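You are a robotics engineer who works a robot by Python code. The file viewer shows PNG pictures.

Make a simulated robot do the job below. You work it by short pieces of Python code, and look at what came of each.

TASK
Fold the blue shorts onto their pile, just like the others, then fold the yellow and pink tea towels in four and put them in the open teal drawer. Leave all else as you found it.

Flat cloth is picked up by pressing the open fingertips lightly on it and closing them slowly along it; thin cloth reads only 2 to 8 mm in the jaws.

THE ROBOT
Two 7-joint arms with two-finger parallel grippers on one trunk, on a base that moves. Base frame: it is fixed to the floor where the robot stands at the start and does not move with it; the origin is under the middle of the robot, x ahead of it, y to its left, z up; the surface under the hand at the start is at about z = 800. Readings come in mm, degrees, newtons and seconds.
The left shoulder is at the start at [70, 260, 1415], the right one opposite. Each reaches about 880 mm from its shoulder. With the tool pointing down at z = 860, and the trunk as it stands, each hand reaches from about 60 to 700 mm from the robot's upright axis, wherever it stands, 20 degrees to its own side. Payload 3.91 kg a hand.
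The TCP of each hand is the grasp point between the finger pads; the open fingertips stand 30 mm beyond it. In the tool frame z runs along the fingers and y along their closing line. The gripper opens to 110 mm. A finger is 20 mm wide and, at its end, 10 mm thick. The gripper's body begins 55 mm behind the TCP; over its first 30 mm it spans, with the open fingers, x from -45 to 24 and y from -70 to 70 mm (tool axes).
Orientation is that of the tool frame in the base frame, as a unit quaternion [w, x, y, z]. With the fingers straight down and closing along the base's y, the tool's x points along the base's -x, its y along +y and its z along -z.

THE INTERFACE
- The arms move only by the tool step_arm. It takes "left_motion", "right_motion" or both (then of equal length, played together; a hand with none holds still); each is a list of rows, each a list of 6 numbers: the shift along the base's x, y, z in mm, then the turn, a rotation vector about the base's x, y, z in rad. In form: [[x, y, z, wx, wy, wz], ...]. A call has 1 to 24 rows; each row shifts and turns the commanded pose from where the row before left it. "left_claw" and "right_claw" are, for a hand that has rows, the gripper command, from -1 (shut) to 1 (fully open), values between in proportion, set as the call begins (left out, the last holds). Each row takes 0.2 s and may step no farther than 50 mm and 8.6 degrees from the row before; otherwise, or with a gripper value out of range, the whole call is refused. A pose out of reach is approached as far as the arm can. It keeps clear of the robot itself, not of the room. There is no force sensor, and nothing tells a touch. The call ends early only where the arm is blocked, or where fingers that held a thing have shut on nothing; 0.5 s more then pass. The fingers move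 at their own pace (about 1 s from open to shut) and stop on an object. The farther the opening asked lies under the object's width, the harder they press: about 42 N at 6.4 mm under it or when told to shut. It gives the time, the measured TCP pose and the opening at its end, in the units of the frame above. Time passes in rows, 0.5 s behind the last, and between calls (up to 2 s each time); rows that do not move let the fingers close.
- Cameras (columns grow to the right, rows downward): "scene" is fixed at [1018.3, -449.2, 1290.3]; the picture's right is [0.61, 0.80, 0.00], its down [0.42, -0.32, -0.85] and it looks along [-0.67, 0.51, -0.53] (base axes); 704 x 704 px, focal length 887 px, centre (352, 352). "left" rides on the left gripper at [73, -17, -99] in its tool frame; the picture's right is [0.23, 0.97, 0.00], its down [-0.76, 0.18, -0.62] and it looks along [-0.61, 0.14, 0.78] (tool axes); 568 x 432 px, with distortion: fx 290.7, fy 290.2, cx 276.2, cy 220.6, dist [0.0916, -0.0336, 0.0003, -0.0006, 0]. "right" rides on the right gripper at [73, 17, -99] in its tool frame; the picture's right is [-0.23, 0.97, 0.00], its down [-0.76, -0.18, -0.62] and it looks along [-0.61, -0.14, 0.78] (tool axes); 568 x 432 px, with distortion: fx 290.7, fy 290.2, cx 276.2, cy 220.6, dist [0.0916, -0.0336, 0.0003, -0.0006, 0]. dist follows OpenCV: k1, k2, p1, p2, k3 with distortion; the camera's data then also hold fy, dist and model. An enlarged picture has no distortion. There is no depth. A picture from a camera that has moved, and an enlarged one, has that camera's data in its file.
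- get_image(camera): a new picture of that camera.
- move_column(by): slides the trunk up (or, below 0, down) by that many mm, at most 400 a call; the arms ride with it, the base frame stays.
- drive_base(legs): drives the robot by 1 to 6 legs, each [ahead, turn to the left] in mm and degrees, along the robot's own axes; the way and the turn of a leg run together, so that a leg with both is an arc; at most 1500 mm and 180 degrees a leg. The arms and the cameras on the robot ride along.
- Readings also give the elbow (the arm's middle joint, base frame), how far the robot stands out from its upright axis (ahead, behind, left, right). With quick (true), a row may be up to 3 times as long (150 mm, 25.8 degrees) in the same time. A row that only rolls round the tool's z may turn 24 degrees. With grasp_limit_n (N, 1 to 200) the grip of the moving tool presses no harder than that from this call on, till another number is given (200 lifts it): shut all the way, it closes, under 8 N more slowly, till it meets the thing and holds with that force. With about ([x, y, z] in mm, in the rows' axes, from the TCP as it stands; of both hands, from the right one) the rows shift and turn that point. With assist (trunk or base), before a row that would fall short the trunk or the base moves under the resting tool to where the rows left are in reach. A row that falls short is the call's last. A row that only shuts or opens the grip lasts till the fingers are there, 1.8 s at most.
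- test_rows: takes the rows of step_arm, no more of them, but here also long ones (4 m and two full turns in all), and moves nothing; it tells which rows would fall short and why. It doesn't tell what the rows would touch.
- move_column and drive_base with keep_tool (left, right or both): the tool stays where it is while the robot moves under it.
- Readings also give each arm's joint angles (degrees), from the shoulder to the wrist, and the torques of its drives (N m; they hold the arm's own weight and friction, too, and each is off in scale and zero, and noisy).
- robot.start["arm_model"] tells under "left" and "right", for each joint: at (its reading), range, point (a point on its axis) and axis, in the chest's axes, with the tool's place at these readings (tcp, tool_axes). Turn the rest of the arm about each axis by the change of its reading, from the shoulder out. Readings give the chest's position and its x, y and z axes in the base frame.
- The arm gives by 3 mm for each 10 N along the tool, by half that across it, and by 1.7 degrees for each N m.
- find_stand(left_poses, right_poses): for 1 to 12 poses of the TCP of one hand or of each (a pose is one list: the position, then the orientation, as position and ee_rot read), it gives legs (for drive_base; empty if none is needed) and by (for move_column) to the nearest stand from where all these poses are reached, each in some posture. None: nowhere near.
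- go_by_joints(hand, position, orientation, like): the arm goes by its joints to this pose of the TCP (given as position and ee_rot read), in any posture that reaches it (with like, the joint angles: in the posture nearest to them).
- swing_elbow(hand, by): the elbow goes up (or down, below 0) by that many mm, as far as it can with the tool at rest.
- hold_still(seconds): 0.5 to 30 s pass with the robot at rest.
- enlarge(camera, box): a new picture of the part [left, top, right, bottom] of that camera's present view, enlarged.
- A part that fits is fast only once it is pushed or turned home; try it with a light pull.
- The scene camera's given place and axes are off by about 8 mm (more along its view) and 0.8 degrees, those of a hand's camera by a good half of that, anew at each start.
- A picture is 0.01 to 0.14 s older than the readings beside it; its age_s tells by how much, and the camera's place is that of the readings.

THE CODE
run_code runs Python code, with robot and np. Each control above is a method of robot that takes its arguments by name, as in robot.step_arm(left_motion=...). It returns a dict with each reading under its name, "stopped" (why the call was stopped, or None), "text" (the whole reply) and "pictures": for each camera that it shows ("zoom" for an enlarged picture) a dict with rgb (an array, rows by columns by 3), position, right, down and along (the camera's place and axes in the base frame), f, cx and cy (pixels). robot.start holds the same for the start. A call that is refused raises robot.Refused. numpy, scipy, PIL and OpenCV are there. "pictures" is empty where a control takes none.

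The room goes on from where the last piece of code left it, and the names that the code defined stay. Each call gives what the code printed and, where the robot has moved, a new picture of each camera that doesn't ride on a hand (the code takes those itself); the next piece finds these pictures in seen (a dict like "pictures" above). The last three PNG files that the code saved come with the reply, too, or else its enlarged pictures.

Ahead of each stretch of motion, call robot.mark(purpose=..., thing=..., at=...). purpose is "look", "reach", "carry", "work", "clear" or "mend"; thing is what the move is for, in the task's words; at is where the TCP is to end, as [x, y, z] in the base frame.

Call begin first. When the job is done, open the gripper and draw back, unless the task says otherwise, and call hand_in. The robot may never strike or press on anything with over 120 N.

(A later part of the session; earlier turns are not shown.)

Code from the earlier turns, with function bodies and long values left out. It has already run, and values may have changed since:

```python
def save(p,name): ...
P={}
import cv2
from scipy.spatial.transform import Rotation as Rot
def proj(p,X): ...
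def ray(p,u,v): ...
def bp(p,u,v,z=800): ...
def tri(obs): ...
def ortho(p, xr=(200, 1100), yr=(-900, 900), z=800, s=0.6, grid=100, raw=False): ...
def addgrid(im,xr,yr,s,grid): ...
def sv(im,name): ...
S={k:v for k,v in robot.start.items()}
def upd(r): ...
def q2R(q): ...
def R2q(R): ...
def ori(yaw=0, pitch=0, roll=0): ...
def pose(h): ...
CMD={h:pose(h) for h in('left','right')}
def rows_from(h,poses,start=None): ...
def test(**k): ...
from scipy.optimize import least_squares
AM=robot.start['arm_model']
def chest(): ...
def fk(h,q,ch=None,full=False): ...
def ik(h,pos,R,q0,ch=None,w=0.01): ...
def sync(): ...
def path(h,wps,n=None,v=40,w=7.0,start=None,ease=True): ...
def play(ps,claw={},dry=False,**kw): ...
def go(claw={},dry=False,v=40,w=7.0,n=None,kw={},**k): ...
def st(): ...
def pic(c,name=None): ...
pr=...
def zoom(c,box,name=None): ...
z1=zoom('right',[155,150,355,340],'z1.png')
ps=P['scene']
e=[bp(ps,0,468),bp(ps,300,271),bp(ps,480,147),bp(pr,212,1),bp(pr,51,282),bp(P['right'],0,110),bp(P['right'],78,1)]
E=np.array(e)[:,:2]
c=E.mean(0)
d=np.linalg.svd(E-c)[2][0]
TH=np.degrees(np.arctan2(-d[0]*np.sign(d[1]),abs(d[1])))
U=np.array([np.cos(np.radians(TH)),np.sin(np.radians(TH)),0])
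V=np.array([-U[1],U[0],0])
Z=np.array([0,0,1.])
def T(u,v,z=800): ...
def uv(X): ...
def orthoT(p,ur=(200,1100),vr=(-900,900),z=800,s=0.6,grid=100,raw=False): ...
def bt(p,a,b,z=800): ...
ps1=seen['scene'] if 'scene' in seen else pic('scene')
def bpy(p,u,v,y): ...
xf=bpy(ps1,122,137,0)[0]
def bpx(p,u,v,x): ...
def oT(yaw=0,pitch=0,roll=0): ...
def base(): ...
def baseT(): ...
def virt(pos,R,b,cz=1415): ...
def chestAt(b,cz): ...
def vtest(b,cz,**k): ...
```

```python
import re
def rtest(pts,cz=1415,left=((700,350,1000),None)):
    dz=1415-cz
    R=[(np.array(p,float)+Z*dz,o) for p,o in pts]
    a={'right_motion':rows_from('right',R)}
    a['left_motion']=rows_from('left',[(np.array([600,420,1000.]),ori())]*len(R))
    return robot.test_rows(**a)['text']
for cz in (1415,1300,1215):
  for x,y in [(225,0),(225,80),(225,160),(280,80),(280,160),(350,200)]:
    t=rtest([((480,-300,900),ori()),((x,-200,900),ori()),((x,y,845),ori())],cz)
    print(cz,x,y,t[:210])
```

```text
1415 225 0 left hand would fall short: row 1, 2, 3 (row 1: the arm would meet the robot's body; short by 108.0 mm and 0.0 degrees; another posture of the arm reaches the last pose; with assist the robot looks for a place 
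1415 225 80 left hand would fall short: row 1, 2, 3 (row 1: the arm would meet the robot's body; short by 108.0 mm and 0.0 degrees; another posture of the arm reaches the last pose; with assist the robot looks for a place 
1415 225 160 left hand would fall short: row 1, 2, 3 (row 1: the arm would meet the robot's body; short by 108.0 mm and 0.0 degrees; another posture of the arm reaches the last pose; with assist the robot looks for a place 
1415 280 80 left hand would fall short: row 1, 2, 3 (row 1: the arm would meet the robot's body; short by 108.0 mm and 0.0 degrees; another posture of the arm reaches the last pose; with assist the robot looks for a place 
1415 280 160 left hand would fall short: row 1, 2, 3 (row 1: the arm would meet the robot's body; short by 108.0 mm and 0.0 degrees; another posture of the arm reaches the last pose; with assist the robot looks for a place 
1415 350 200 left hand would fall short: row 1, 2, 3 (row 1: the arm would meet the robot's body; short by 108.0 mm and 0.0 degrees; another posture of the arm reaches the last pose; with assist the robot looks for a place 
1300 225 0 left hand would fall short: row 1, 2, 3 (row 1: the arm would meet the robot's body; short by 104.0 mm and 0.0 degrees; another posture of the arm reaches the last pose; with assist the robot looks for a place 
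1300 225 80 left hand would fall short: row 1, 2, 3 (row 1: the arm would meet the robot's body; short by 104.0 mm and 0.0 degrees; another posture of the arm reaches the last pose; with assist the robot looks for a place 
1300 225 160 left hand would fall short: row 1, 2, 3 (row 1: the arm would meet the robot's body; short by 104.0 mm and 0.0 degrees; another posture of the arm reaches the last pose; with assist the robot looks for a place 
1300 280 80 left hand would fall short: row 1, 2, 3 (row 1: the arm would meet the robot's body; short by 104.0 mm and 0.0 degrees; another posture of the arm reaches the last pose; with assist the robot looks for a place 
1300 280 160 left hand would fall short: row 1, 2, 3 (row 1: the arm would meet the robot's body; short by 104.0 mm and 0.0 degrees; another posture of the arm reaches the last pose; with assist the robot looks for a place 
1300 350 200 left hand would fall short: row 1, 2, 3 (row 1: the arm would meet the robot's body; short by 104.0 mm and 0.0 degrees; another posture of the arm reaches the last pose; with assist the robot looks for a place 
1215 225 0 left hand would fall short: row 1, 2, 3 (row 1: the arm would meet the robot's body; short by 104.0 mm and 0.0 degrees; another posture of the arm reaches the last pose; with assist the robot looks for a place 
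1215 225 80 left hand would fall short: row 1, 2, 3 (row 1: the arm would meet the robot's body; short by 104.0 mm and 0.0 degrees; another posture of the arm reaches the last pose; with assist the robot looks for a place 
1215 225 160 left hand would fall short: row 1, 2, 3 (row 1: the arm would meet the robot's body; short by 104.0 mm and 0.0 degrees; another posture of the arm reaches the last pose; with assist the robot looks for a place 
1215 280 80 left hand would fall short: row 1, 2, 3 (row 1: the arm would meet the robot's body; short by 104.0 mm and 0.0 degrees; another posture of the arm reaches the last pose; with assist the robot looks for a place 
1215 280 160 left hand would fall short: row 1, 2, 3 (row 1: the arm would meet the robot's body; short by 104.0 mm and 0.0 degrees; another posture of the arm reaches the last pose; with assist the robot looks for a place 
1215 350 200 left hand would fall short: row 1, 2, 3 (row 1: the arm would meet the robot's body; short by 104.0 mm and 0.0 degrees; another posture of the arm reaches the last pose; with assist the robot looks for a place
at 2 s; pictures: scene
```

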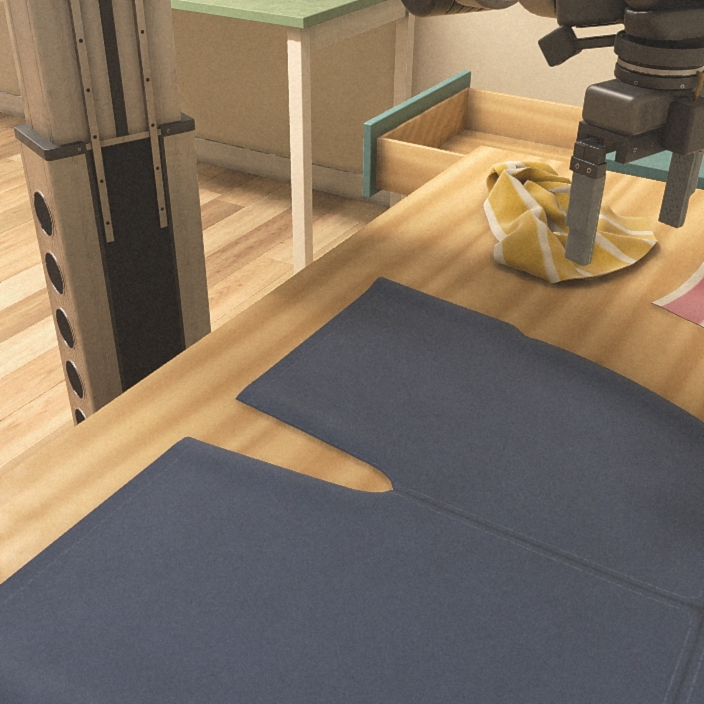

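```python
def family(h,pos,R,ch=None,n=60,seed=0):
    rg=np.array(AM[h]['range']); rs=np.random.RandomState(seed); out=[]
    for i in range(n):
        q0=rs.uniform(rg[:,0],rg[:,1]); q,e=ik(h,np.array(pos,float),R,q0,ch,w=0.003)
        if e<1.5: out.append((q,fk(h,q,ch,True)[2][3]))
    out.sort(key=lambda a:a[0][2]); return out
for q,e in family('left',(633,131,1008),ori()): print(np.round(q),np.round(e))
def rtest(pts,cz=1415):
    dz=1415-cz
    R=[(np.array(p,float)+Z*dz,o) for p,o in pts]
    return robot.test_rows(right_motion=rows_from('right',R))['text']
for cz in (1415,1300,1215):
  for x,y in [(225,0),(225,80),(225,160),(280,80),(280,160)]:
    t=rtest([((480,-300,900),ori()),((x,-200,900),ori()),((x,y,845),ori())],cz)
    print(cz,x,y,t[:150])
```

```text
[  92.   -1. -143.   58.  -43.   27.  160.] [ 449.  233. 1405.]
[  89.    1. -132.   55.  -53.   22.  152.] [ 448.  242. 1388.]
[ 77.   3. -93.  40. -78.  -6. 126.] [ 439.  250. 1328.]
[ 77.   3. -91.  39. -78.  -7. 126.] [ 439.  250. 1326.]
[ 72.   3. -75.  34. -83. -22. 118.] [ 434.  247. 1308.]
[ 71.   2. -69.  33. -84. -27. 115.] [ 432.  247. 1303.]
[ 71.   2. -69.  33. -84. -27. 115.] [ 432.  247. 1303.]
[  48.  -11.  -26.   47.   68. -103.  -42.] [ 364.  177. 1190.]
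[  45.   -9.  -25.   54.   55. -105.  -30.] [ 355.  190. 1174.]
[  41.   -8.  -18.   62.   24. -105.   -5.] [ 338.  200. 1153.]
[  41.   -8.  -17.   63.   22. -105.   -3.] [ 337.  201. 1152.]
[ 55. -18.  -8.  33.  84. -87. -65.] [ 382.  140. 1235.]
[ 55. -18.  -8.  33.  84. -87. -65.] [ 382.  140. 1235.]
[  40.   -9.   -7.   64.   -7. -105.   18.] [ 334.  199. 1149.]
[  40.   -9.   -7.   64.   -7. -105.   18.] [ 334.  199. 1149.]
[  40.   -9.   -7.   64.  -10. -105.   20.] [ 334.  199. 1149.]
[ 57.  -4.  -6.  33. -84. -87.  91.] [ 403.  233. 1235.]
[ 57.  -4.  -6.  33. -84. -87.  91.] [ 403.  233. 1235.]
[ 56.  -5.  -2.  34. -83. -91.  88.] [ 399.  229. 1228.]
[  44.  -10.    6.   56.  -49. -105.   51.] [ 352.  198. 1169.]
[  46.  -10.    8.   53.  -56. -105.   57.] [ 358.  200. 1175.]
[  50.   -8.    8.   44.  -72. -102.   73.] [ 377.  211. 1198.]
[  49.   -9.    9.   46.  -69. -103.   70.] [ 373.  208. 1192.]
1415 225 0 right hand would fall short: row 2, 3 (row 2: joint 5, 7 at its end (1 is at the shoulder); short by 53.0 mm and 0.0 degrees; another posture of the a
1415 225 80 right hand would fall short: row 2, 3 (row 2: joint 5, 7 at its end (1 is at the shoulder); short by 53.0 mm and 0.0 degrees; another posture of the a
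1415 225 160 right hand would fall short: row 2, 3 (row 2: joint 5, 7 at its end (1 is at the shoulder); short by 53.0 mm and 0.0 degrees; the last pose is in reac
1415 280 80 right hand would fall short: row 2, 3 (row 2: joint 5, 7 at its end (1 is at the shoulder); short by 12.0 mm and 0.0 degrees; another posture of the a
1415 280 160 right hand would fall short: row 2, 3 (row 2: joint 5, 7 at its end (1 is at the shoulder); short by 12.0 mm and 0.0 degrees; the last pose is in reac
1300 225 0 right hand would fall short: row 2, 3 (row 2: joint 5, 7 at its end (1 is at the shoulder); short by 159.0 mm and 0.0 degrees; another posture of the 
1300 225 80 right hand would fall short: row 2, 3 (row 2: joint 5, 7 at its end (1 is at the shoulder); short by 159.0 mm and 0.0 degrees; another posture of the 
1300 225 160 right hand would fall short: row 2, 3 (row 2: joint 5, 7 at its end (1 is at the shoulder); short by 159.0 mm and 0.0 degrees; the last pose is in rea
1300 280 80 right hand would fall short: row 2, 3 (row 2: joint 5, 7 at its end (1 is at the shoulder); short by 113.0 mm and 0.0 degrees; another posture of the 
1300 280 160 right hand would fall short: row 2, 3 (row 2: joint 5, 7 at its end (1 is at the shoulder); short by 113.0 mm and 0.0 degrees; the last pose is in rea
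1215 225 0 right hand would fall short: row 2, 3 (row 2: joint 5, 7 at its end (1 is at the shoulder); short by 199.0 mm and 0.0 degrees; another posture of the 
1215 225 80 right hand would fall short: row 2, 3 (row 2: joint 5, 7 at its end (1 is at the shoulder); short by 199.0 mm and 0.0 degrees; the last pose is in rea
1215 225 160 right hand would fall short: row 2, 3 (row 2: joint 5, 7 at its end (1 is at the shoulder); short by 199.0 mm and 0.0 degrees; the last pose is in rea
1215 280 80 right hand would fall short: row 2, 3 (row 2: joint 5, 7 at its end (1 is at the shoulder); short by 151.0 mm and 0.0 degrees; another posture of the 
1215 280 160 right hand would fall short: row 2, 3 (row 2: joint 5, 7 at its end (1 is at the shoulder); short by 151.0 mm and 0.0 degrees; the last pose is in rea
at 2 s; pictures: scene
```

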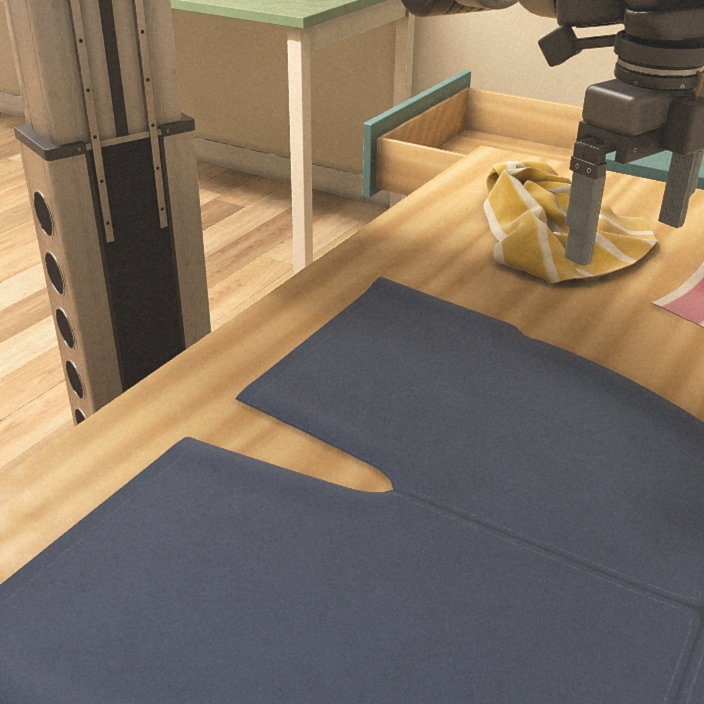

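```python
def short(t):
    t=re.sub(r'; with assist.*','',t); t=t.replace(' (1 is at the shoulder)','').replace('hand would fall short','X').replace('\n',' | ')
    return t
def seqtest(seq,hands=('left','right'),pre={}):
    """seq: list of (b,cz,leftpose,rightpose)"""
    a={}
    for i,h in enumerate(('left','right')):
        if h in hands: a[h+'_motion']=rows_from(h,pre.get(h,[])+[virt(s[2+i][0],s[2+i][1],s[0],s[1]) for s in seq])
    return short(robot.test_rows(**a)['text'])
def foldseq(ub,vb,h0,h1,cz,ry,rp,ly=0,lp=0):
    Ro=Rot.from_rotvec(-V*np.radians(rp))*oT(ry); Lo=Rot.from_rotvec(-V*np.radians(lp))*oT(ly)
    b0=(ub,vb,h0);b1=(ub,vb,h1);bm=(ub,vb,(h0+h1)/2)
    return [(b0,cz,(T(358,5,900),Lo),(T(795,-120,900),Ro)),
            (b0,cz,(T(358,5,830),Lo),(T(795,-120,830),Ro)),
            (b0,cz,(T(358,-230,980),Lo),(T(795,-280,940),Ro)),
            (bm,cz,(T(358,-230,980),Lo),(T(795,-280,940),Ro)),
            (b1,cz,(T(358,-230,980),Lo),(T(795,-280,940),Ro)),
            (b1,cz,(T(358,-450,950),Lo),(T(795,-400,910),Ro)),
            (b1,cz,(T(358,-625,840),Lo),(T(795,-495,840),Ro))]
for ub,vb in [(130,-540),(160,-560),(160,-500)]:
  for cz in (1415,1340):
    for h0,h1 in [(55,10),(45,20)]:
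        sq=foldseq(ub,vb,h0,h1,cz,179,20)
        print(ub,vb,cz,h0,h1,'\n  L',seqtest(sq,('left',)),'\n  R',seqtest(sq,('right',),pre={'right':[(np.array([600,-350,1000.]),ori(40))]}))
```

```text
130 -540 1415 55 10 
  L left X: row 3, 4, 5, 6, 7 (row 3: the arm would meet the robot's body; short by 170.0 mm and 0.0 degrees; the last pose is in reach with the trunk moved by -700.0 mm 
  R right X: row 2, 3, 4, 6, 7, 8 (row 2: joint 3 at its end; short by 60.0 mm and 31.0 degrees; another posture of the arm reaches the last pose
130 -540 1415 45 20 
  L left X: row 3, 4, 5, 6, 7 (row 3: the arm would meet the robot's body; short by 174.0 mm and 0.0 degrees; the last pose is in reach with the trunk moved by -700.0 mm 
  R right X: row 2, 3, 4, 6, 7 (row 2: joint 3 at its end; short by 132.0 mm and 48.0 degrees; another posture of the arm reaches the last pose
130 -540 1340 55 10 
  L left X: row 1, 3, 4, 5, 6, 7 (row 1: the arm would meet the robot's body; short by 23.0 mm and 20.0 degrees; the last pose is in reach with the trunk moved by -600.0 mm 
  R right X: row 2, 3, 6, 7 (row 2: joint 3 at its end; short by 18.0 mm and 11.0 degrees; another posture of the arm reaches the last pose
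130 -540 1340 45 20 
  L left X: row 1, 2, 3, 4, 5, 6, 7 (row 1: the arm would meet the robot's body; short by 86.0 mm and 31.0 degrees; the last pose is in reach with the trunk moved by -600.0 mm 
  R right X: row 2, 3, 4, 6, 7 (row 2: joint 3 at its end; short by 101.0 mm and 39.0 degrees; another posture of the arm reaches the last pose
160 -560 1415 55 10 
  L left X: row 3, 4, 5, 6, 7 (row 3: the arm would meet the robot's body; short by 157.0 mm and 0.0 degrees; another posture of the arm reaches the last pose 
  R right X: row 2, 3, 4, 6, 7, 8 (row 2: joint 3 at its end; short by 66.0 mm and 31.0 degrees; another posture of the arm reaches the last pose
160 -560 1415 45 20 
  L left X: row 3, 4, 5, 6, 7 (row 3: the arm would meet the robot's body; short by 186.0 mm and 0.0 degrees; the last pose is in reach with the trunk moved by -700.0 mm 
  R right X: row 2, 3, 4, 6, 7 (row 2: joint 3 at its end; short by 140.0 mm and 47.0 degrees; another posture of the arm reaches the last pose
160 -560 1340 55 10 
  L left X: row 1, 2, 3, 4, 5, 6, 7 (row 1: the arm would meet the robot's body; short by 35.0 mm and 28.0 degrees; another posture of the arm reaches the last pose 
  R right X: row 2, 3, 6, 7 (row 2: joint 3 at its end; short by 22.0 mm and 12.0 degrees; another posture of the arm reaches the last pose
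160 -560 1340 45 20 
  L left X: row 1, 2, 3, 4, 5, 6, 7 (row 1: the arm would meet the robot's body; short by 107.0 mm and 31.0 degrees; the last pose is in reach with the trunk moved by -650.0 mm 
  R right X: row 2, 3, 4, 6, 7 (row 2: joint 3 at its end; short by 109.0 mm and 39.0 degrees; another posture of the arm reaches the last pose
160 -500 1415 55 10 
  L left X: row 3, 4, 5, 6, 7 (row 3: the arm would meet the robot's body; short by 197.0 mm and 0.0 degrees; the last pose is in reach with the trunk moved by -700.0 mm 
  R right X: row 3, 6, 7 (row 3: joint 3 at its end; short by 52.0 mm and 0.0 degrees; another posture of the arm reaches the last pose
160 -500 1415 45 20 
  L left X: row 1, 2, 3, 4, 5, 6, 7 (row 1: the arm would meet the robot's body; short by 107.0 mm and 26.0 degrees; no clear posture reaches the last pose from here; it does with the tool turned by [-28.0, 10.0, 0.0] degrees about the base axes 
  R right X: row 2, 3, 4, 6 (row 2: joint 3 at its end; short by 68.0 mm and 28.0 degrees; another posture of the arm reaches the last pose
160 -500 1340 55 10 
  L left X: row 1, 2, 3, 4, 5, 6, 7 (row 1: the arm would meet the robot's body; short by 70.0 mm and 35.0 degrees; the last pose is in reach with the trunk moved by -600.0 mm 
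  R right X: row 6, 7 (row 6: joint 2 at its end; short by 76.0 mm and 7.0 degrees; another posture of the arm reaches the last pose
160 -500 1340 45 20 
  L left X: row 1, 2, 3, 4, 5, 6, 7 (row 1: the arm would meet the robot's body; short by 117.0 mm and 33.0 degrees; no clear posture reaches the last pose from here; it does with the tool turned by [-28.0, 10.0, 0.0] degrees about the base axes 
  R right X: row 2, 3 (row 2: joint 3 at its end; short by 15.0 mm and 6.0 degrees; another posture of the arm reaches the last pose
at 2 s; pictures: scene
```

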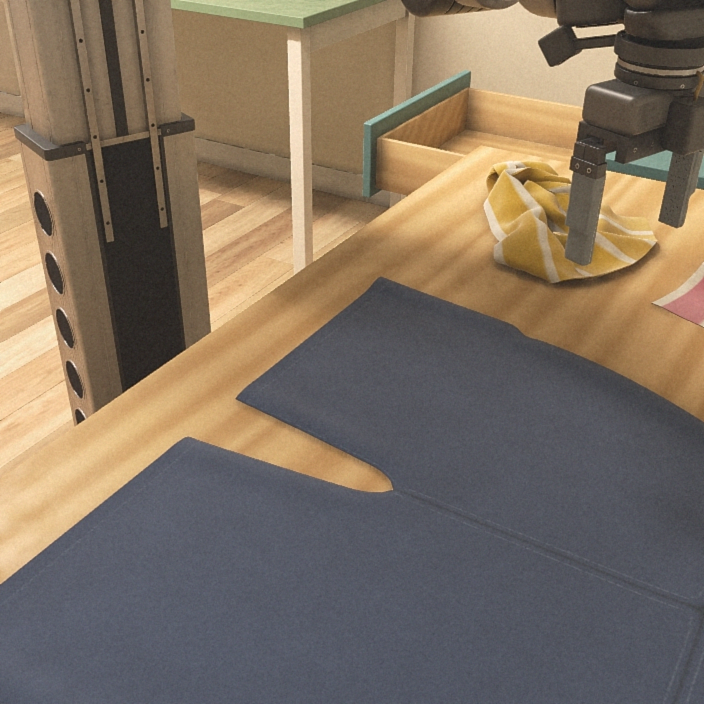

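```python
Mm=np.diag([1,-1,1.])
def mirror(p,R): return np.array(p)*[1,-1,1],Rot.from_matrix(Mm@R.as_matrix()@Mm)
def mtest(seq,pre=[]):
    return short(robot.test_rows(right_motion=rows_from('right',pre+[mirror(*virt(s[2][0],s[2][1],s[0],s[1])) for s in seq]))['text'])
for ub,vb in [(130,-540),(160,-560)]:
  for cz in (1415,1340):
    for h0,h1 in [(55,10)]:
      for ly in (0,-25,-180):
        sq=foldseq(ub,vb,h0,h1,cz,179,20,ly=ly)
        print(ub,vb,cz,h0,h1,ly,'L',mtest(sq,pre=[(np.array([500,-300,950.]),ori(90))]))
      for ry,rp in ((0,20),(20,20),(179,20),(179,30),(179,10)):
        sq=foldseq(ub,vb,h0,h1,cz,ry,rp,ly=ly)
        print(ub,vb,cz,h0,h1,ry,rp,'R',seqtest(sq,('right',),pre={'right':[(np.array([500,-350,950.]),ori(40 if ry>90 else -15))]}))
```

```text
130 -540 1415 55 10 0 L right X: row 7, 8 (row 7: joint 3, 7 at its end; short by 217.0 mm and 0.0 degrees; the last pose is in reach with the trunk moved by -650.0 mm
130 -540 1415 55 10 -25 L right X: row 7, 8 (row 7: joint 7 at its end; short by 112.0 mm and 0.0 degrees; the last pose is in reach with the trunk moved by -650.0 mm
130 -540 1415 55 10 -180 L right X: row 8 (row 8: the arm would meet the robot's body; short by 52.0 mm and 0.0 degrees; the last pose is in reach with the trunk moved by -650.0 mm
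130 -540 1415 55 10 0 20 R right X: row 2, 3, 4, 6, 7, 8 (row 2: the arm is stretched; short by 16.0 mm and 3.0 degrees; another posture of the arm reaches the last pose
130 -540 1415 55 10 20 20 R right X: row 2, 3, 4, 6, 7, 8 (row 2: the arm is stretched; short by 18.0 mm and 2.0 degrees; another posture of the arm reaches the last pose
130 -540 1415 55 10 179 20 R right X: row 2, 3, 4, 6, 7, 8 (row 2: joint 3 at its end; short by 51.0 mm and 18.0 degrees; another posture of the arm reaches the last pose
130 -540 1415 55 10 179 30 R right X: row 2, 3, 4, 6, 7 (row 2: joint 3 at its end; short by 49.0 mm and 18.0 degrees; another posture of the arm reaches the last pose
130 -540 1415 55 10 179 10 R right X: row 2, 3, 4, 5, 6, 7, 8 (row 2: joint 3 at its end; short by 57.0 mm and 20.0 degrees; the last pose is in reach with the trunk moved by -150.0 mm
130 -540 1340 55 10 0 L right X: row 6, 7, 8 (row 6: joint 7 at its end; short by 116.0 mm and 18.0 degrees; the last pose is in reach with the trunk moved by -600.0 mm
130 -540 1340 55 10 -25 L right X: row 6, 7, 8 (row 6: joint 3, 4 at its end; short by 29.0 mm and 4.0 degrees; the last pose is in reach with the trunk moved by -600.0 mm
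130 -540 1340 55 10 -180 L right X: row 6, 7, 8 (row 6: joint 3, 4 at its end; short by 29.0 mm and 4.0 degrees; the last pose is in reach with the trunk moved by -550.0 mm
130 -540 1340 55 10 0 20 R right X: row 3, 6, 7 (row 3: the arm is stretched; short by 24.0 mm and 0.0 degrees; another posture of the arm reaches the last pose
130 -540 1340 55 10 20 20 R right X: row 2, 3, 6, 7 (row 2: joint 3 at its end; short by 10.0 mm and 1.0 degrees; another posture of the arm reaches the last pose
130 -540 1340 55 10 179 20 R right X: row 2, 3, 6, 7 (row 2: joint 3 at its end; short by 14.0 mm and 5.0 degrees; another posture of the arm reaches the last pose
130 -540 1340 55 10 179 30 R right X: row 3, 6, 7 (row 3: joint 3 at its end; short by 69.0 mm and 0.0 degrees; another posture of the arm reaches the last pose
130 -540 1340 55 10 179 10 R right X: row 2, 3, 4, 6, 7, 8 (row 2: joint 3 at its end; short by 29.0 mm and 10.0 degrees; another posture of the arm reaches the last pose
160 -560 1415 55 10 0 L right X: row 7, 8 (row 7: joint 3, 7 at its end; short by 202.0 mm and 1.0 degrees; another posture of the arm reaches the last pose
160 -560 1415 55 10 -25 L right X: row 7, 8 (row 7: joint 3, 7 at its end; short by 120.0 mm and 0.0 degrees; another posture of the arm reaches the last pose
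160 -560 1415 55 10 -180 L right X: row 8 (row 8: the arm would meet the robot's body; short by 41.0 mm and 0.0 degrees; another posture of the arm reaches the last pose
160 -560 1415 55 10 0 20 R right X: row 2, 3, 4, 6, 7, 8 (row 2: the arm is stretched; short by 17.0 mm and 3.0 degrees; another posture of the arm reaches the last pose
160 -560 1415 55 10 20 20 R right X: row 2, 3, 4, 6, 7, 8 (row 2: the arm is stretched; short by 18.0 mm and 2.0 degrees; another posture of the arm reaches the last pose
160 -560 1415 55 10 179 20 R right X: row 2, 3, 4, 6, 7, 8 (row 2: joint 3 at its end; short by 55.0 mm and 19.0 degrees; another posture of the arm reaches the last pose
160 -560 1415 55 10 179 30 R right X: row 2, 3, 4, 6, 7 (row 2: joint 3 at its end; short by 54.0 mm and 19.0 degrees; another posture of the arm reaches the last pose
160 -560 1415 55 10 179 10 R right X: row 2, 3, 4, 5, 6, 7, 8 (row 2: joint 3 at its end; short by 59.0 mm and 20.0 degrees; the last pose is in reach with the trunk moved by -150.0 mm
160 -560 1340 55 10 0 L right X: row 6, 7, 8 (row 6: joint 3, 4, 7 at its end; short by 84.0 mm and 13.0 degrees; another posture of the arm reaches the last pose
160 -560 1340 55 10 -25 L right X: row 6, 7, 8 (row 6: joint 3, 4 at its end; short by 67.0 mm and 10.0 degrees; another posture of the arm reaches the last pose
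160 -560 1340 55 10 -180 L right X: row 6, 7, 8 (row 6: joint 3, 4 at its end; short by 67.0 mm and 10.0 degrees; another posture of the arm reaches the last pose
160 -560 1340 55 10 0 20 R right X: row 3, 6, 7, 8 (row 3: the arm is stretched; short by 24.0 mm and 0.0 degrees; another posture of the arm reaches the last pose
160 -560 1340 55 10 20 20 R right X: row 3, 6, 7, 8 (row 3: the arm is stretched; short by 24.0 mm and 0.0 degrees; another posture of the arm reaches the last pose
160 -560 1340 55 10 179 20 R right X: row 2, 3, 6, 7 (row 2: joint 3 at its end; short by 17.0 mm and 6.0 degrees; another posture of the arm reaches the last pose
160 -560 1340 55 10 179 30 R right X: row 2, 3, 6, 7, 8 (row 2: joint 3 at its end; short by 9.0 mm and 3.0 degrees; another posture of the arm reaches the last pose
160 -560 1340 55 10 179 10 R right X: row 2, 3, 4, 6, 7, 8 (row 2: joint 3 at its end; short by 30.0 mm and 10.0 degrees; another posture of the arm reaches the last pose
at 2 s; pictures: scene
```

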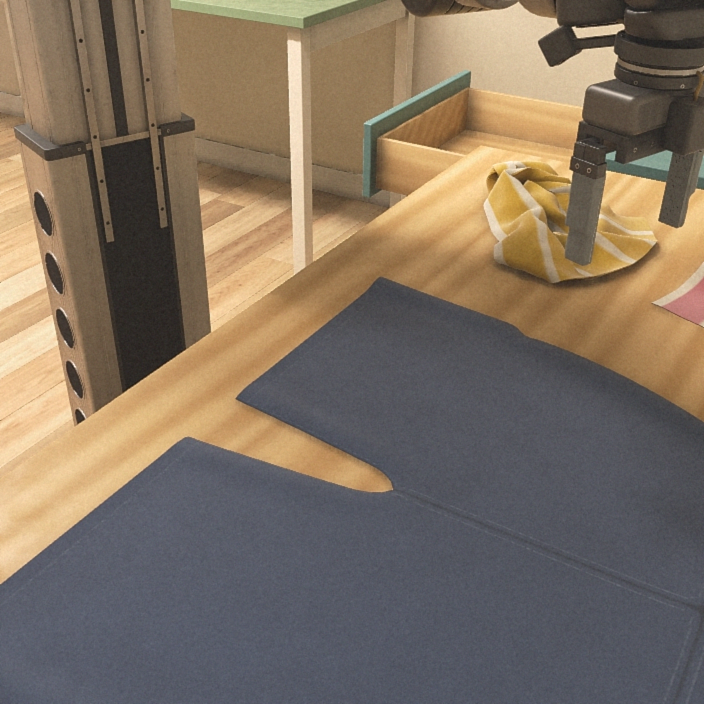

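```python
for j4 in (2,10,20,30,40,60,90,120,144):
    print(j4,[round(np.linalg.norm(np.subtract(*[fk('right',[60,30,-90,j4,j5,0,0],full=True)[2][k] for k in (1,5)]))) for j5 in (-84,-60,-30,0,30)])
def sf(t):
    m=re.search(r'row (\d+): ([^;]*); short by ([\d.]+)',t)
    return (int(m.group(1)),m.group(2).replace(' (1 is at the shoulder)',''),float(m.group(3))) if m else None
for cz in (1415,1340,1265):
  for z in (835,960):
    o=[]
    for x in (200,260,320,400,500,600):
        dz=1415-cz
        R=[(np.array([500,-350,900+dz]),ori(70)),(np.array([x,-300,z+dz]),ori(120)),(np.array([x,400,z+dz]),ori(170))]
        s=sf(robot.test_rows(right_motion=rows_from('right',R))['text'])
        o.append((x,s[0],400-s[2],s[1][-14:]))
    print(cz,z,o)
```

```text
2 [624, 654, 680, 689, 680]
10 [627, 656, 682, 691, 682]
20 [625, 654, 679, 688, 679]
30 [619, 647, 672, 681, 672]
40 [609, 636, 660, 668, 660]
60 [576, 600, 620, 628, 620]
90 [497, 513, 527, 533, 527]
120 [390, 395, 400, 402, 400]
144 [293, 287, 281, 279, 281]
1415 835 [(200, 3, 77.0, "e robot's body"), (260, 3, 94.0, "e robot's body"), (320, 3, 105.0, "e robot's body"), (400, 3, 95.0, "e robot's body"), (500, 3, 40.0, "e robot's body"), (600, 3, -112.0, 't 3 at its end')]
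1415 960 [(200, 3, 62.0, "e robot's body"), (260, 3, 98.0, ' the other arm'), (320, 3, 109.0, ' the other arm'), (400, 3, 100.0, ' the other arm'), (500, 3, 77.0, ' the other arm'), (600, 3, 29.0, ', 3 at its end')]
1340 835 [(200, 3, 63.0, "e robot's body"), (260, 3, 91.0, "e robot's body"), (320, 3, 89.0, ' the other arm'), (400, 3, 89.0, ' the other arm'), (500, 3, 75.0, ' the other arm'), (600, 3, -9.0, ', 3 at its end')]
1340 960 [(200, 2, 334.0, ', 4 at its end'), (260, 2, 383.0, 't 4 at its end'), (320, 3, 81.0, ' the other arm'), (400, 3, 81.0, ' the other arm'), (500, 3, 66.0, ' the other arm'), (600, 3, 49.0, 't 2 at its end')]
1265 835 [(200, 2, 377.0, ', 4 at its end'), (260, 3, 109.0, ' the other arm'), (320, 3, 111.0, ' the other arm'), (400, 3, 100.0, ' the other arm'), (500, 3, 75.0, ' the other arm'), (600, 3, 39.0, ', 3 at its end')]
1265 960 [(200, 2, 281.0, 't 4 at its end'), (260, 2, 338.0, ', 4 at its end'), (320, 2, 393.0, ', 4 at its end'), (400, 3, 67.0, ' the other arm'), (500, 3, 43.0, ' the other arm'), (600, 3, 26.0, ' the other arm')]
at 2 s; pictures: scene
```

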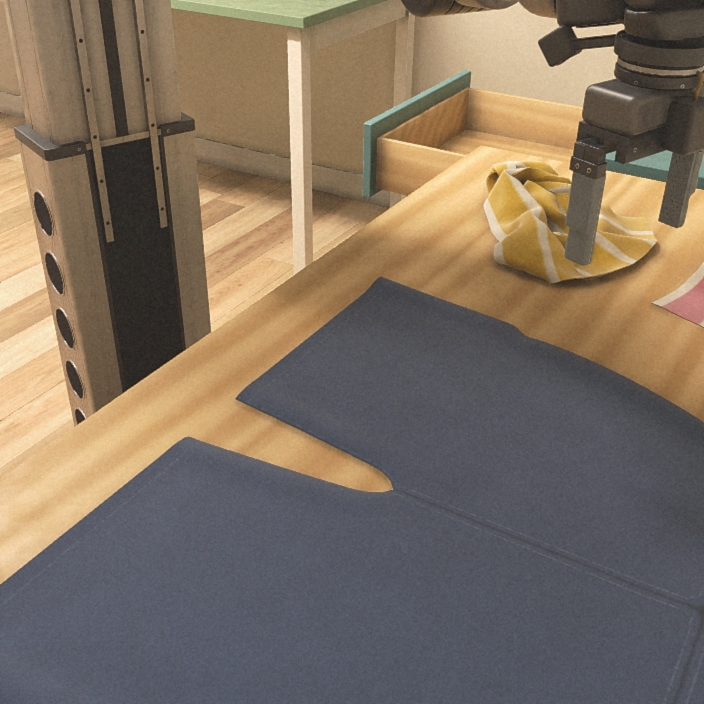

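```python
def foldseq(ub,vb,hs,cz,ry,rp,ly=180,lp=0,uF=785,uN=365):
    Ro=Rot.from_rotvec(-V*np.radians(rp))*oT(ry); Lo=Rot.from_rotvec(-V*np.radians(lp))*oT(ly)
    b=[(ub,vb,h) for h in hs]
    def at(s):
        return (T(uN,5-630*s,835+min(1,3.5*s,3.5*(1-s))*150),Lo),(T(uF,-120-375*s,835+min(1,3*s,3*(1-s))*110),Ro)
    L0,R0=at(0)
    return [(b[0],cz,(L0[0]+70*Z,Lo),(R0[0]+70*Z,Ro))]+[(b[i],cz)+at(s) for i,s in [(0,0),(0,.3),(0,.55),(1,.55),(1,.7),(1,.85),(2,.85),(2,1)]]
def mtestL(seq,pre=[]):
    return short(robot.test_rows(left_motion=rows_from('left',pre+[mirror(*virt(s[3][0],s[3][1],s[0],s[1])) for s in seq]))['text'])
for ub,vb in [(130,-580),(145,-560)]:
  for cz in (1265,1215,1165):
    for hs in [(58,30,8)]:
      sq=foldseq(ub,vb,hs,cz,179,20,ly=-180)
      print(ub,vb,cz,hs,'L',mtest(sq,pre=[(np.array([500,-300,1050.]),ori(90))])[:150])
      for ry,rp in ((0,25),(179,25),(0,35),(179,35)):
        sq=foldseq(ub,vb,hs,cz,ry,rp)
        print('    ',ry,rp,'R',seqtest(sq,('right',),pre={'right':[(np.array([500,-350,1000.]),ori(40 if ry>90 else -15))]})[:100],'|| M',mtestL(sq,pre=[(np.array([680,250,1000.]),Rot.from_euler('y',-30,degrees=True)*ori(-40 if ry>90 else 15))])[:100])
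```

```text
130 -580 1265 (58, 30, 8) L every row is in reach
     0 25 R right X: row 4, 5, 6 (row 4: joint 5, 7 at its end; short by 45.0 mm and 0.0 degrees; another postur || M every row is in reach
     179 25 R right X: row 3 (row 3: joint 3 at its end; short by 54.0 mm and 0.0 degrees; another posture of the  || M every row is in reach
     0 35 R right X: row 4, 5, 6, 7, 8 (row 4: joint 5, 7 at its end; short by 54.0 mm and 0.0 degrees; another  || M every row is in reach
     179 35 R right X: row 3 (row 3: joint 3 at its end; short by 31.0 mm and 0.0 degrees; another posture of the  || M every row is in reach
130 -580 1215 (58, 30, 8) L every row is in reach
     0 25 R right X: row 3, 4, 5, 6, 7, 8, 9 (row 3: joint 7 at its end; short by 38.0 mm and 0.0 degrees; anoth || M left X: row 5, 6 (row 5: joint 6 at its end; short by 71.0 mm and 0.0 degrees; another posture of th
     179 25 R right X: row 9 (row 9: the arm would meet the other arm; short by 24.0 mm and 2.0 degrees; another p || M every row is in reach
     0 35 R right X: row 4, 5, 6, 7, 8, 9 (row 4: joint 5, 7 at its end; short by 85.0 mm and 0.0 degrees; anoth || M left X: row 5, 6 (row 5: joint 6 at its end; short by 21.0 mm and 0.0 degrees; another posture of th
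     179 35 R right X: row 9 (row 9: the arm would meet the other arm; short by 23.0 mm and 2.0 degrees; another p || M every row is in reach
130 -580 1165 (58, 30, 8) L right X: row 10 (row 10: joint 2, 5 at its end; short by 7.0 mm and 0.0 degrees; the last pose is in reach with the trunk moved by -100.0 mm
     0 25 R right X: row 4, 5, 6, 7, 8, 9, 10 (row 4: joint 5, 7 at its end; short by 98.0 mm and 0.0 degrees; a || M left X: row 4, 5, 6 (row 4: joint 6 at its end; short by 30.0 mm and 0.0 degrees; another posture of
     179 25 R right X: row 9, 10 (row 9: the arm would meet the other arm; short by 33.0 mm and 3.0 degrees; anoth || M left X: row 4, 5, 6 (row 4: joint 6 at its end; short by 31.0 mm and 0.0 degrees; another posture of
     0 35 R right X: row 2, 4, 5, 6, 7, 8, 9, 10 (row 2: joint 5, 7 at its end; short by 122.0 mm and 24.0 degre || M left X: row 4, 5, 6 (row 4: joint 6 at its end; short by 8.0 mm and 0.0 degrees; another posture of 
     179 35 R right X: row 9, 10 (row 9: the arm would meet the other arm; short by 37.0 mm and 3.0 degrees; anoth || M left X: row 4, 5, 6 (row 4: joint 6 at its end; short by 8.0 mm and 0.0 degrees; another posture of 
145 -560 1265 (58, 30, 8) L right X: row 8, 10 (row 8: joint 2, 5 at its end; short by 31.0 mm and 0.0 degrees; the last pose is in reach with the trunk moved by -350.0 mm
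     0 25 R right X: row 4, 5, 6, 7, 8 (row 4: joint 5, 7 at its end; short by 74.0 mm and 0.0 degrees; another  || M left X: row 5, 6 (row 5: joint 6 at its end; short by 11.0 mm and 0.0 degrees; another posture of th
     179 25 R every row is in reach || M every row is in reach
     0 35 R every row is in reach || M every row is in reach
     179 35 R every row is in reach || M every row is in reach
145 -560 1215 (58, 30, 8) L right X: row 8, 9, 10 (row 8: joint 2, 5 at its end; short by 31.0 mm and 0.0 degrees; the last pose is in reach with the trunk moved by -300.0 mm
     0 25 R right X: row 4, 5, 6, 7, 8, 9 (row 4: joint 5, 7 at its end; short by 104.0 mm and 0.0 degrees; anot || M left X: row 4, 5, 6 (row 4: joint 6 at its end; short by 9.0 mm and 0.0 degrees; another posture of 
     179 25 R right X: row 9 (row 9: the arm would meet the other arm; short by 8.0 mm and 1.0 degrees; another po || M every row is in reach
     0 35 R right X: row 2, 3, 4, 5, 6, 7, 8, 9 (row 2: joint 5, 7 at its end; short by 108.0 mm and 26.0 degree || M left X: row 5, 6 (row 5: joint 6 at its end; short by 65.0 mm and 0.0 degrees; another posture of th
     179 35 R right X: row 9 (row 9: the arm would meet the other arm; short by 9.0 mm and 1.0 degrees; another po || M left X: row 5, 6 (row 5: joint 6 at its end; short by 65.0 mm and 0.0 degrees; another posture of th
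145 -560 1165 (58, 30, 8) L right X: row 8, 10 (row 8: the arm would meet the robot's body; short by 35.0 mm and 0.0 degrees; the last pose is in reach with the trunk moved by -2
     0 25 R right X: row 2, 3, 4, 5, 6, 7, 8, 9 (row 2: joint 5, 7 at its end; short by 110.0 mm and 21.0 degree || M left X: row 4, 5, 6, 7, 8 (row 4: joint 6 at its end; short by 51.0 mm and 0.0 degrees; another post
     179 25 R right X: row 9 (row 9: the arm would meet the other arm; short by 16.0 mm and 1.0 degrees; another p || M every row is in reach
     0 35 R right X: row 2, 3, 4, 5, 6, 7, 8, 9, 10 (row 2: joint 5, 7 at its end; short by 141.0 mm and 30.0 de || M left X: row 4, 5, 6 (row 4: joint 6 at its end; short by 33.0 mm and 0.0 degrees; another posture of
     179 35 R right X: row 9 (row 9: the arm would meet the other arm; short by 16.0 mm and 1.0 degrees; another p || M every row is in reach
at 2 s; pictures: scene
```

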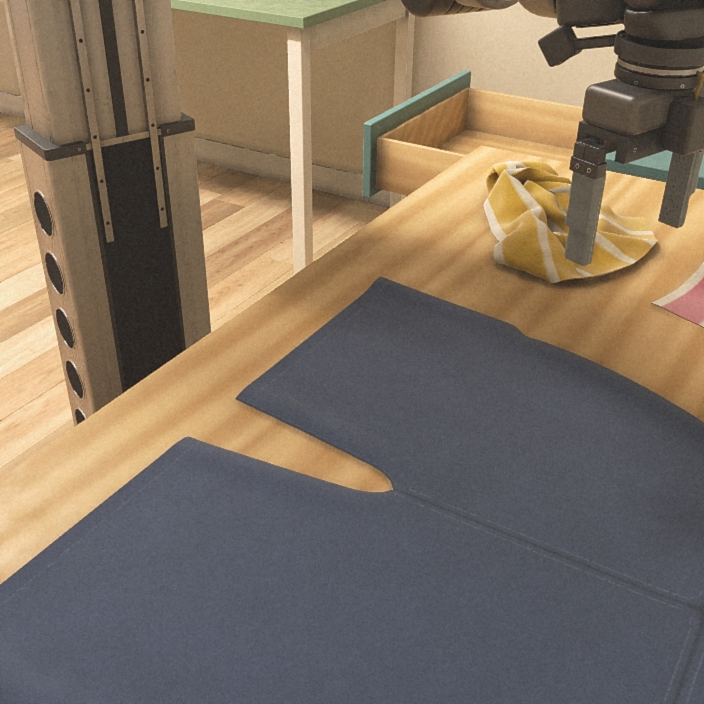

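```python
for q,e in family('left',(500,170,1090),ori(-200),n=40): print(np.round(q),np.round(e))
go(right=[((480,-300,1110),ori(45,12))],dry=True)
```

```text
[ 113.    9. -147.  107.  -34.   10.  -19.] [ 426.  300. 1541.]
[  95.   23. -110.  103.  -71.   -0.  -30.] [ 430.  380. 1433.]
[ 88.  24. -99. 102. -81.  -4. -33.] [ 427.  388. 1397.]
[ 87.  24. -98. 102. -82.  -4. -33.] [ 427.  389. 1392.]
[ 86.  25. -95. 101. -84.  -5. -33.] [ 426.  390. 1384.]
[ 86.  25. -95. 101. -84.  -5. -33.] [ 426.  390. 1384.]
[ 86.  25. -95. 101. -84.  -5. -33.] [ 426.  390. 1384.]
[ 86.  25. -95. 101. -84.  -5. -33.] [ 426.  390. 1384.]
TEST 9 every row is in reach
at 2 s; pictures: scene
```

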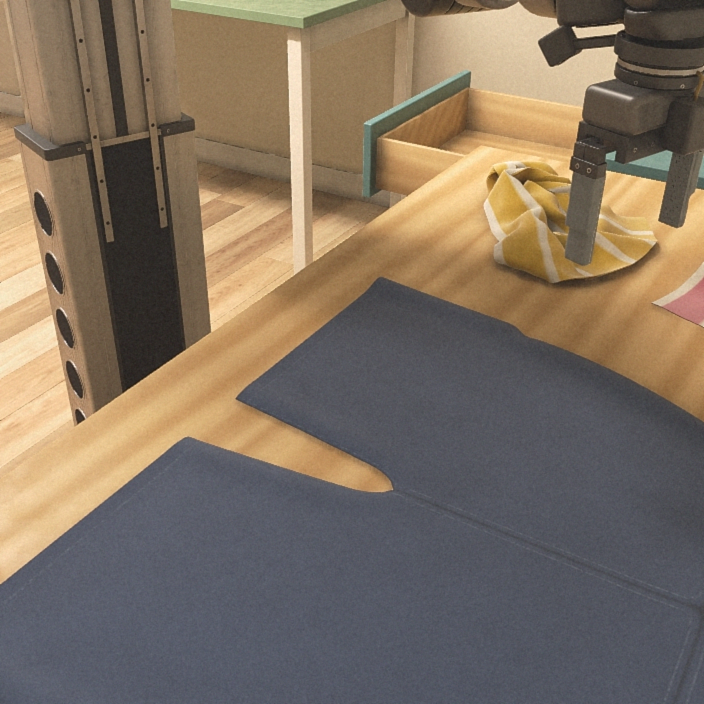

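```python
robot.mark(purpose='reach',thing='blue shorts',at=[480,-300,1110])
go(right=[((480,-300,1110),ori(45,12))])
pr2=pic('right','r2.png')
robot.mark(purpose='reach',thing='blue shorts',at=[500,170,1090])
r=upd(robot.go_by_joints(hand='left',position=[500,170,1090],orientation=R2q(ori(-220)),like=[93,23,-106,103,-74,-1,-50]))
print(r['stopped']); CMD['left']=(np.array([500,170,1090.]),ori(-220)); st()
pl2=pic('left','l2.png')
sv(orthoT(pr2,(200,1100),(-800,600),z=803,s=0.7),'o1.png')
```

```text
None
left [ 500.   170.6 1089.4] open 109.9 q [  92.   24. -107.  103.  -74.   -1.  -52.] elbow [429.0, 384.0, 1422.0] err [ 0.   0.6 -0.6]
right [ 479.8 -300.3 1109.9] open 109.9 q [  94.   51. -106.  117.  -66.   -8.  109.] elbow [329.0, -537.0, 1425.0] err [-0.2 -0.3 -0.1]
t 8.1 base [1.6, -0.3, -0.1] chest [0.4, -0.3, 1416.3]
at 8 s; pictures: scene, r2.png, l2.png, o1.png
```

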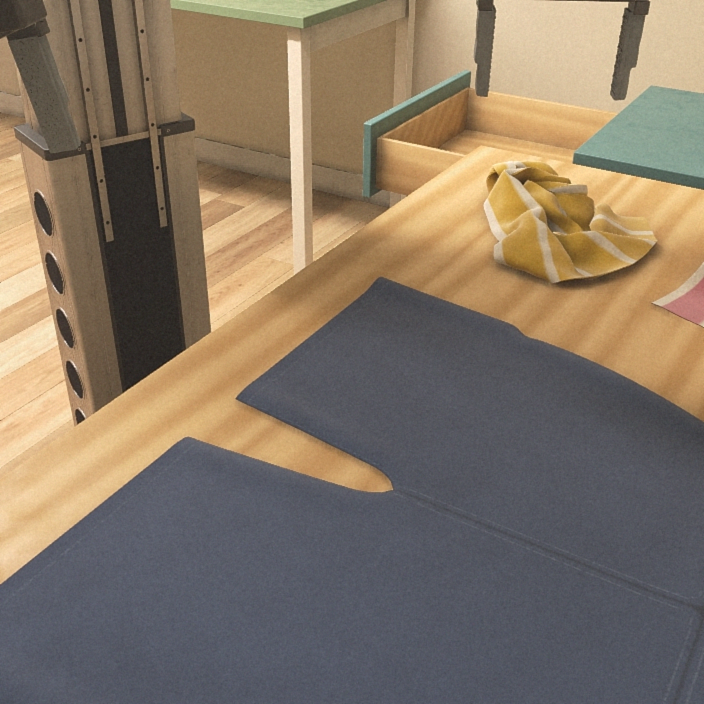

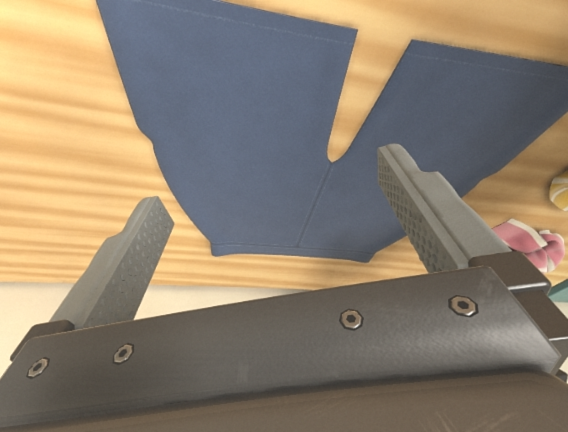

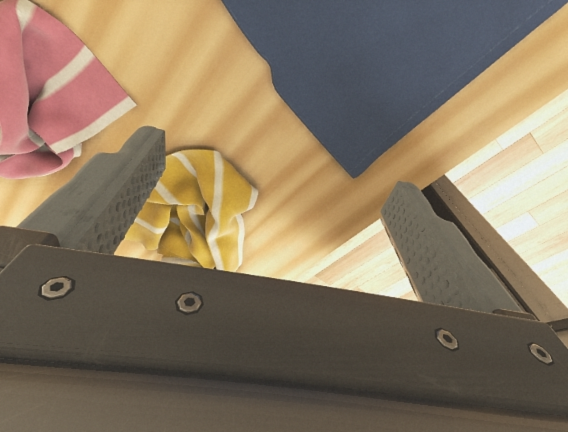

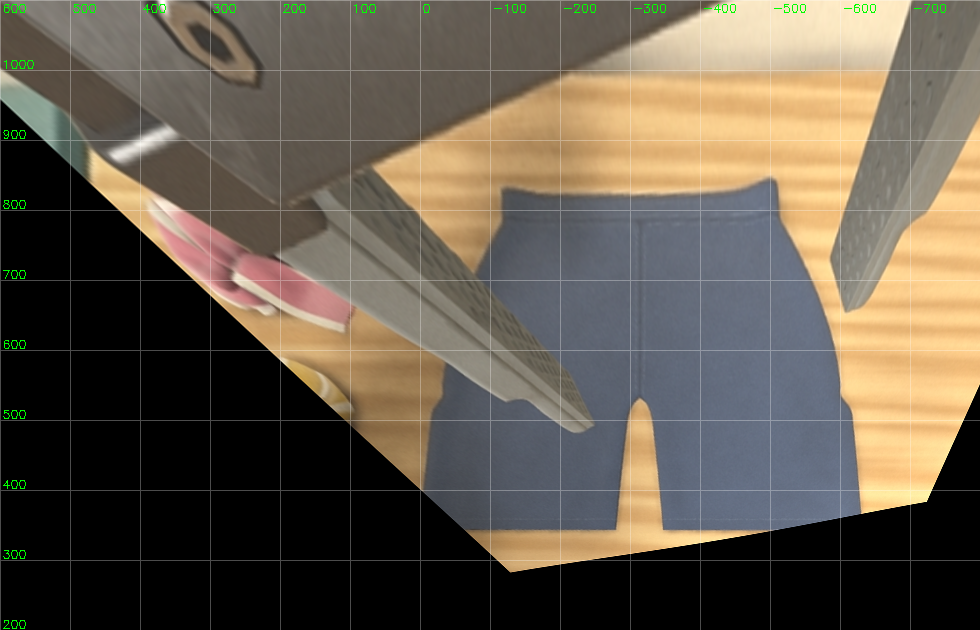

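```python
def drive(legs,**k):
    r=upd(robot.drive_base(legs=[[float(a),float(b)] for a,b in legs],**k)); 
    if not k.get('keep_tool'): sync()
    if r['stopped']: print('STOPPED',r['stopped'])
    print('base',baseT()); return r
z7=zoom('left',[0,0,290,280],'z7.png')
zs=zoom('right',[190,220,390,280],'z8.png')
b=baseT(); tgt=np.array([130,-582.]); d=tgt-b[:2]; hd=np.degrees(np.arctan2(d[1],d[0])); print(hd,np.linalg.norm(d))
robot.mark(purpose='reach',thing='blue shorts',at=list(T(365,5,900)))
drive([[0,hd-b[2]]]); st()
pr3=pic('right','r3.png'); pl3=pic('left','l3.png')
```

```text
-77.52131342432719 595.1597852677885
base [ -0.6  -0.1 -77.4]
left [ 423.5 -315.9 1090. ] open 109.9 q [  92.   23. -107.  102.  -74.   -1.  -52.] elbow [559.0, -136.0, 1422.0] err [0. 0. 0.]
right [  24.6 -565.5 1109.8] open 109.9 q [  94.   51. -106.  117.  -66.   -8.  109.] elbow [-255.0, -576.0, 1425.0] err [0. 0. 0.]
t 11.4 base [-0.5, -0.3, -55.3] chest [-0.6, -0.5, 1416.3]
at 11 s; pictures: scene, z8.png, r3.png, l3.png
```

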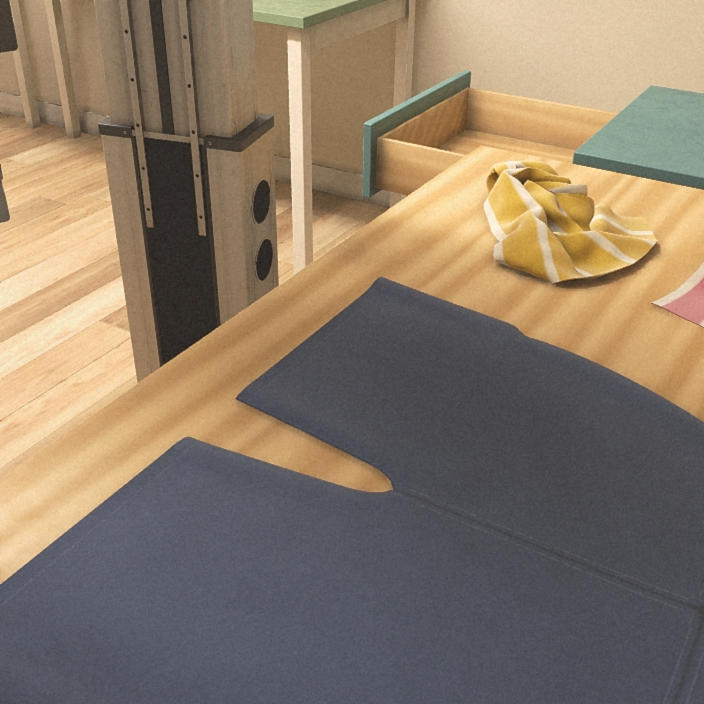

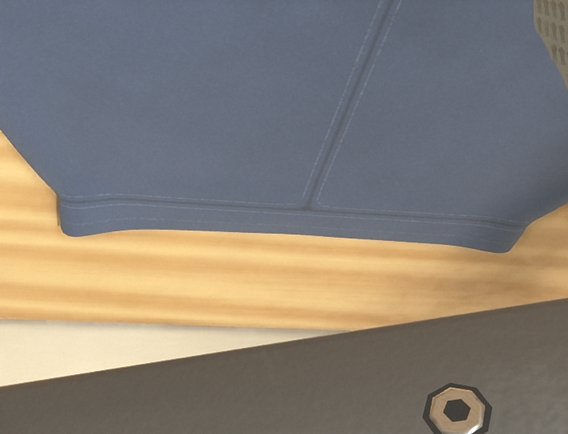

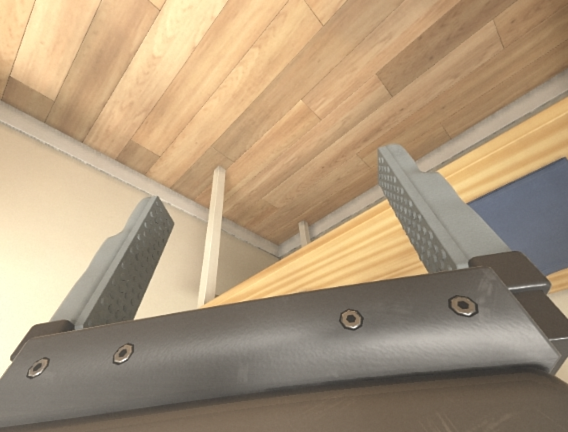

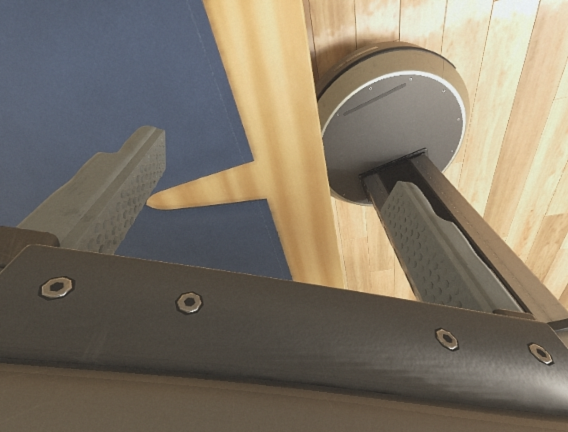

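```python
def sim(b,legs):
    u,v,h=b
    for a,t in legs:
        c=a*np.sinc(t/360); u+=c*np.cos(np.radians(h+t/2)); v+=c*np.sin(np.radians(h+t/2)); h+=t
    return np.array([u,v,h])
b=baseT()
s=least_squares(lambda x:np.r_[sim(b,[[x[0],x[1]],[x[2],x[3]]])-[130,-582,-38],0.01*(x[0]-x[2])],[300,-15,300,53]).x
print(s)
drive([s[:2],s[2:]]); st()
pr4=pic('right','r4.png')
sv(orthoT(pr4,(250,800),(-1400,-850),z=830,s=1.4,grid=50),'o1.png')
```

```text
[310.0435305  -19.20973161 310.0435305   58.60973161]
base [ 132.1 -590.6  -37.5]
left [ 868.8 -465.3 1090.6] open 109.9 q [  92.   23. -107.  102.  -74.   -1.  -52.] elbow [857.0, -241.0, 1422.0] err [0. 0. 0.]
right [ 725.6 -913.7 1110.8] open 109.9 q [  94.   51. -106.  117.  -66.   -8.  109.] elbow [520.0, -1103.0, 1425.0] err [0. 0. 0.]
t 16.4 base [344.2, -497.8, -15.4] chest [341.2, -498.9, 1416.4]
at 16 s; pictures: scene, r4.png, o1.png
```

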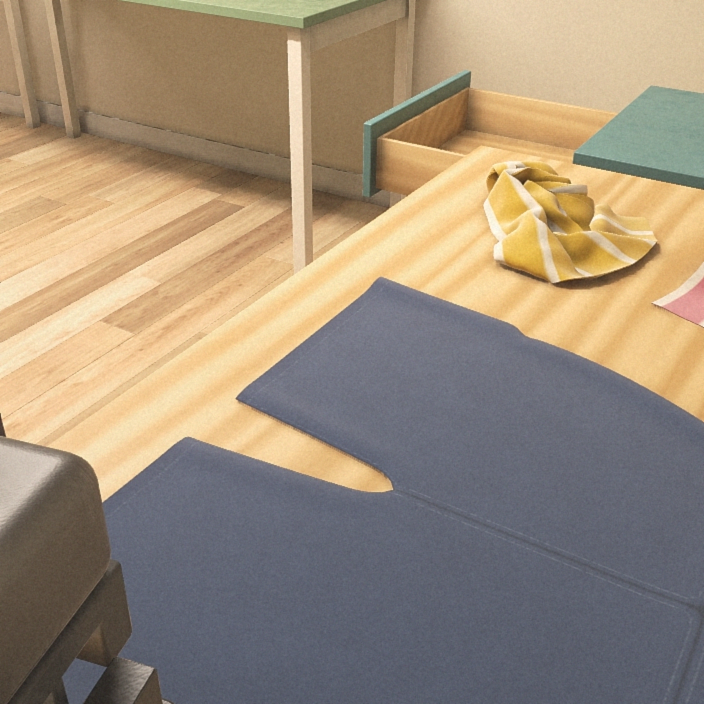

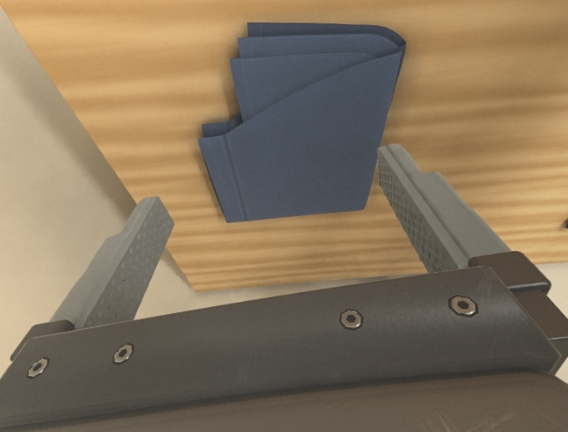

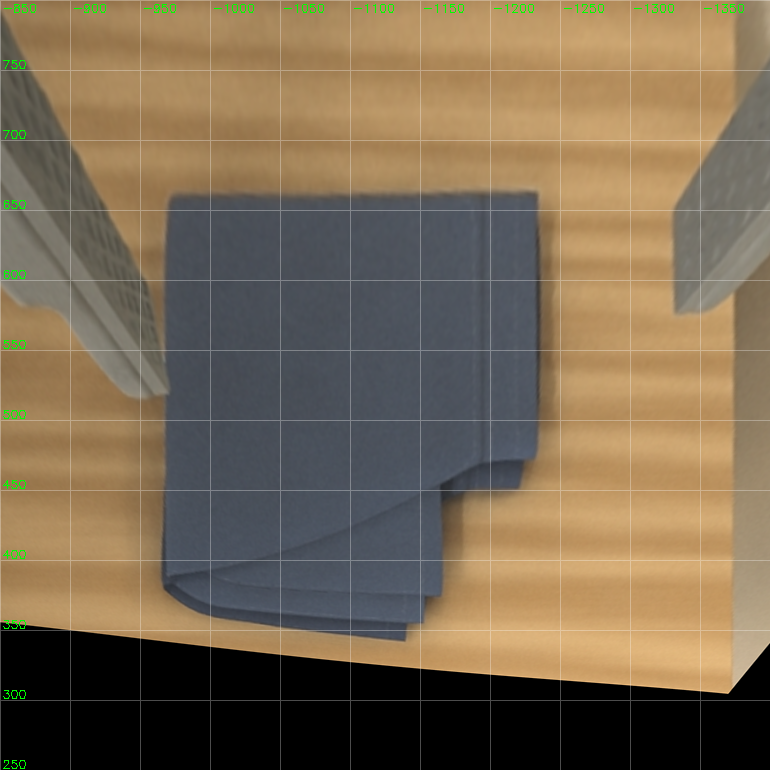

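```python
z9=zoom('right',[185,10,420,235],'z9.png')
z10=zoom('right',[190,15,310,150],'z10.png')
z11=zoom('right',[320,15,420,90],'z11.png')
```

```text
at 16 s; pictures: z9.png, z10.png, z11.png
```

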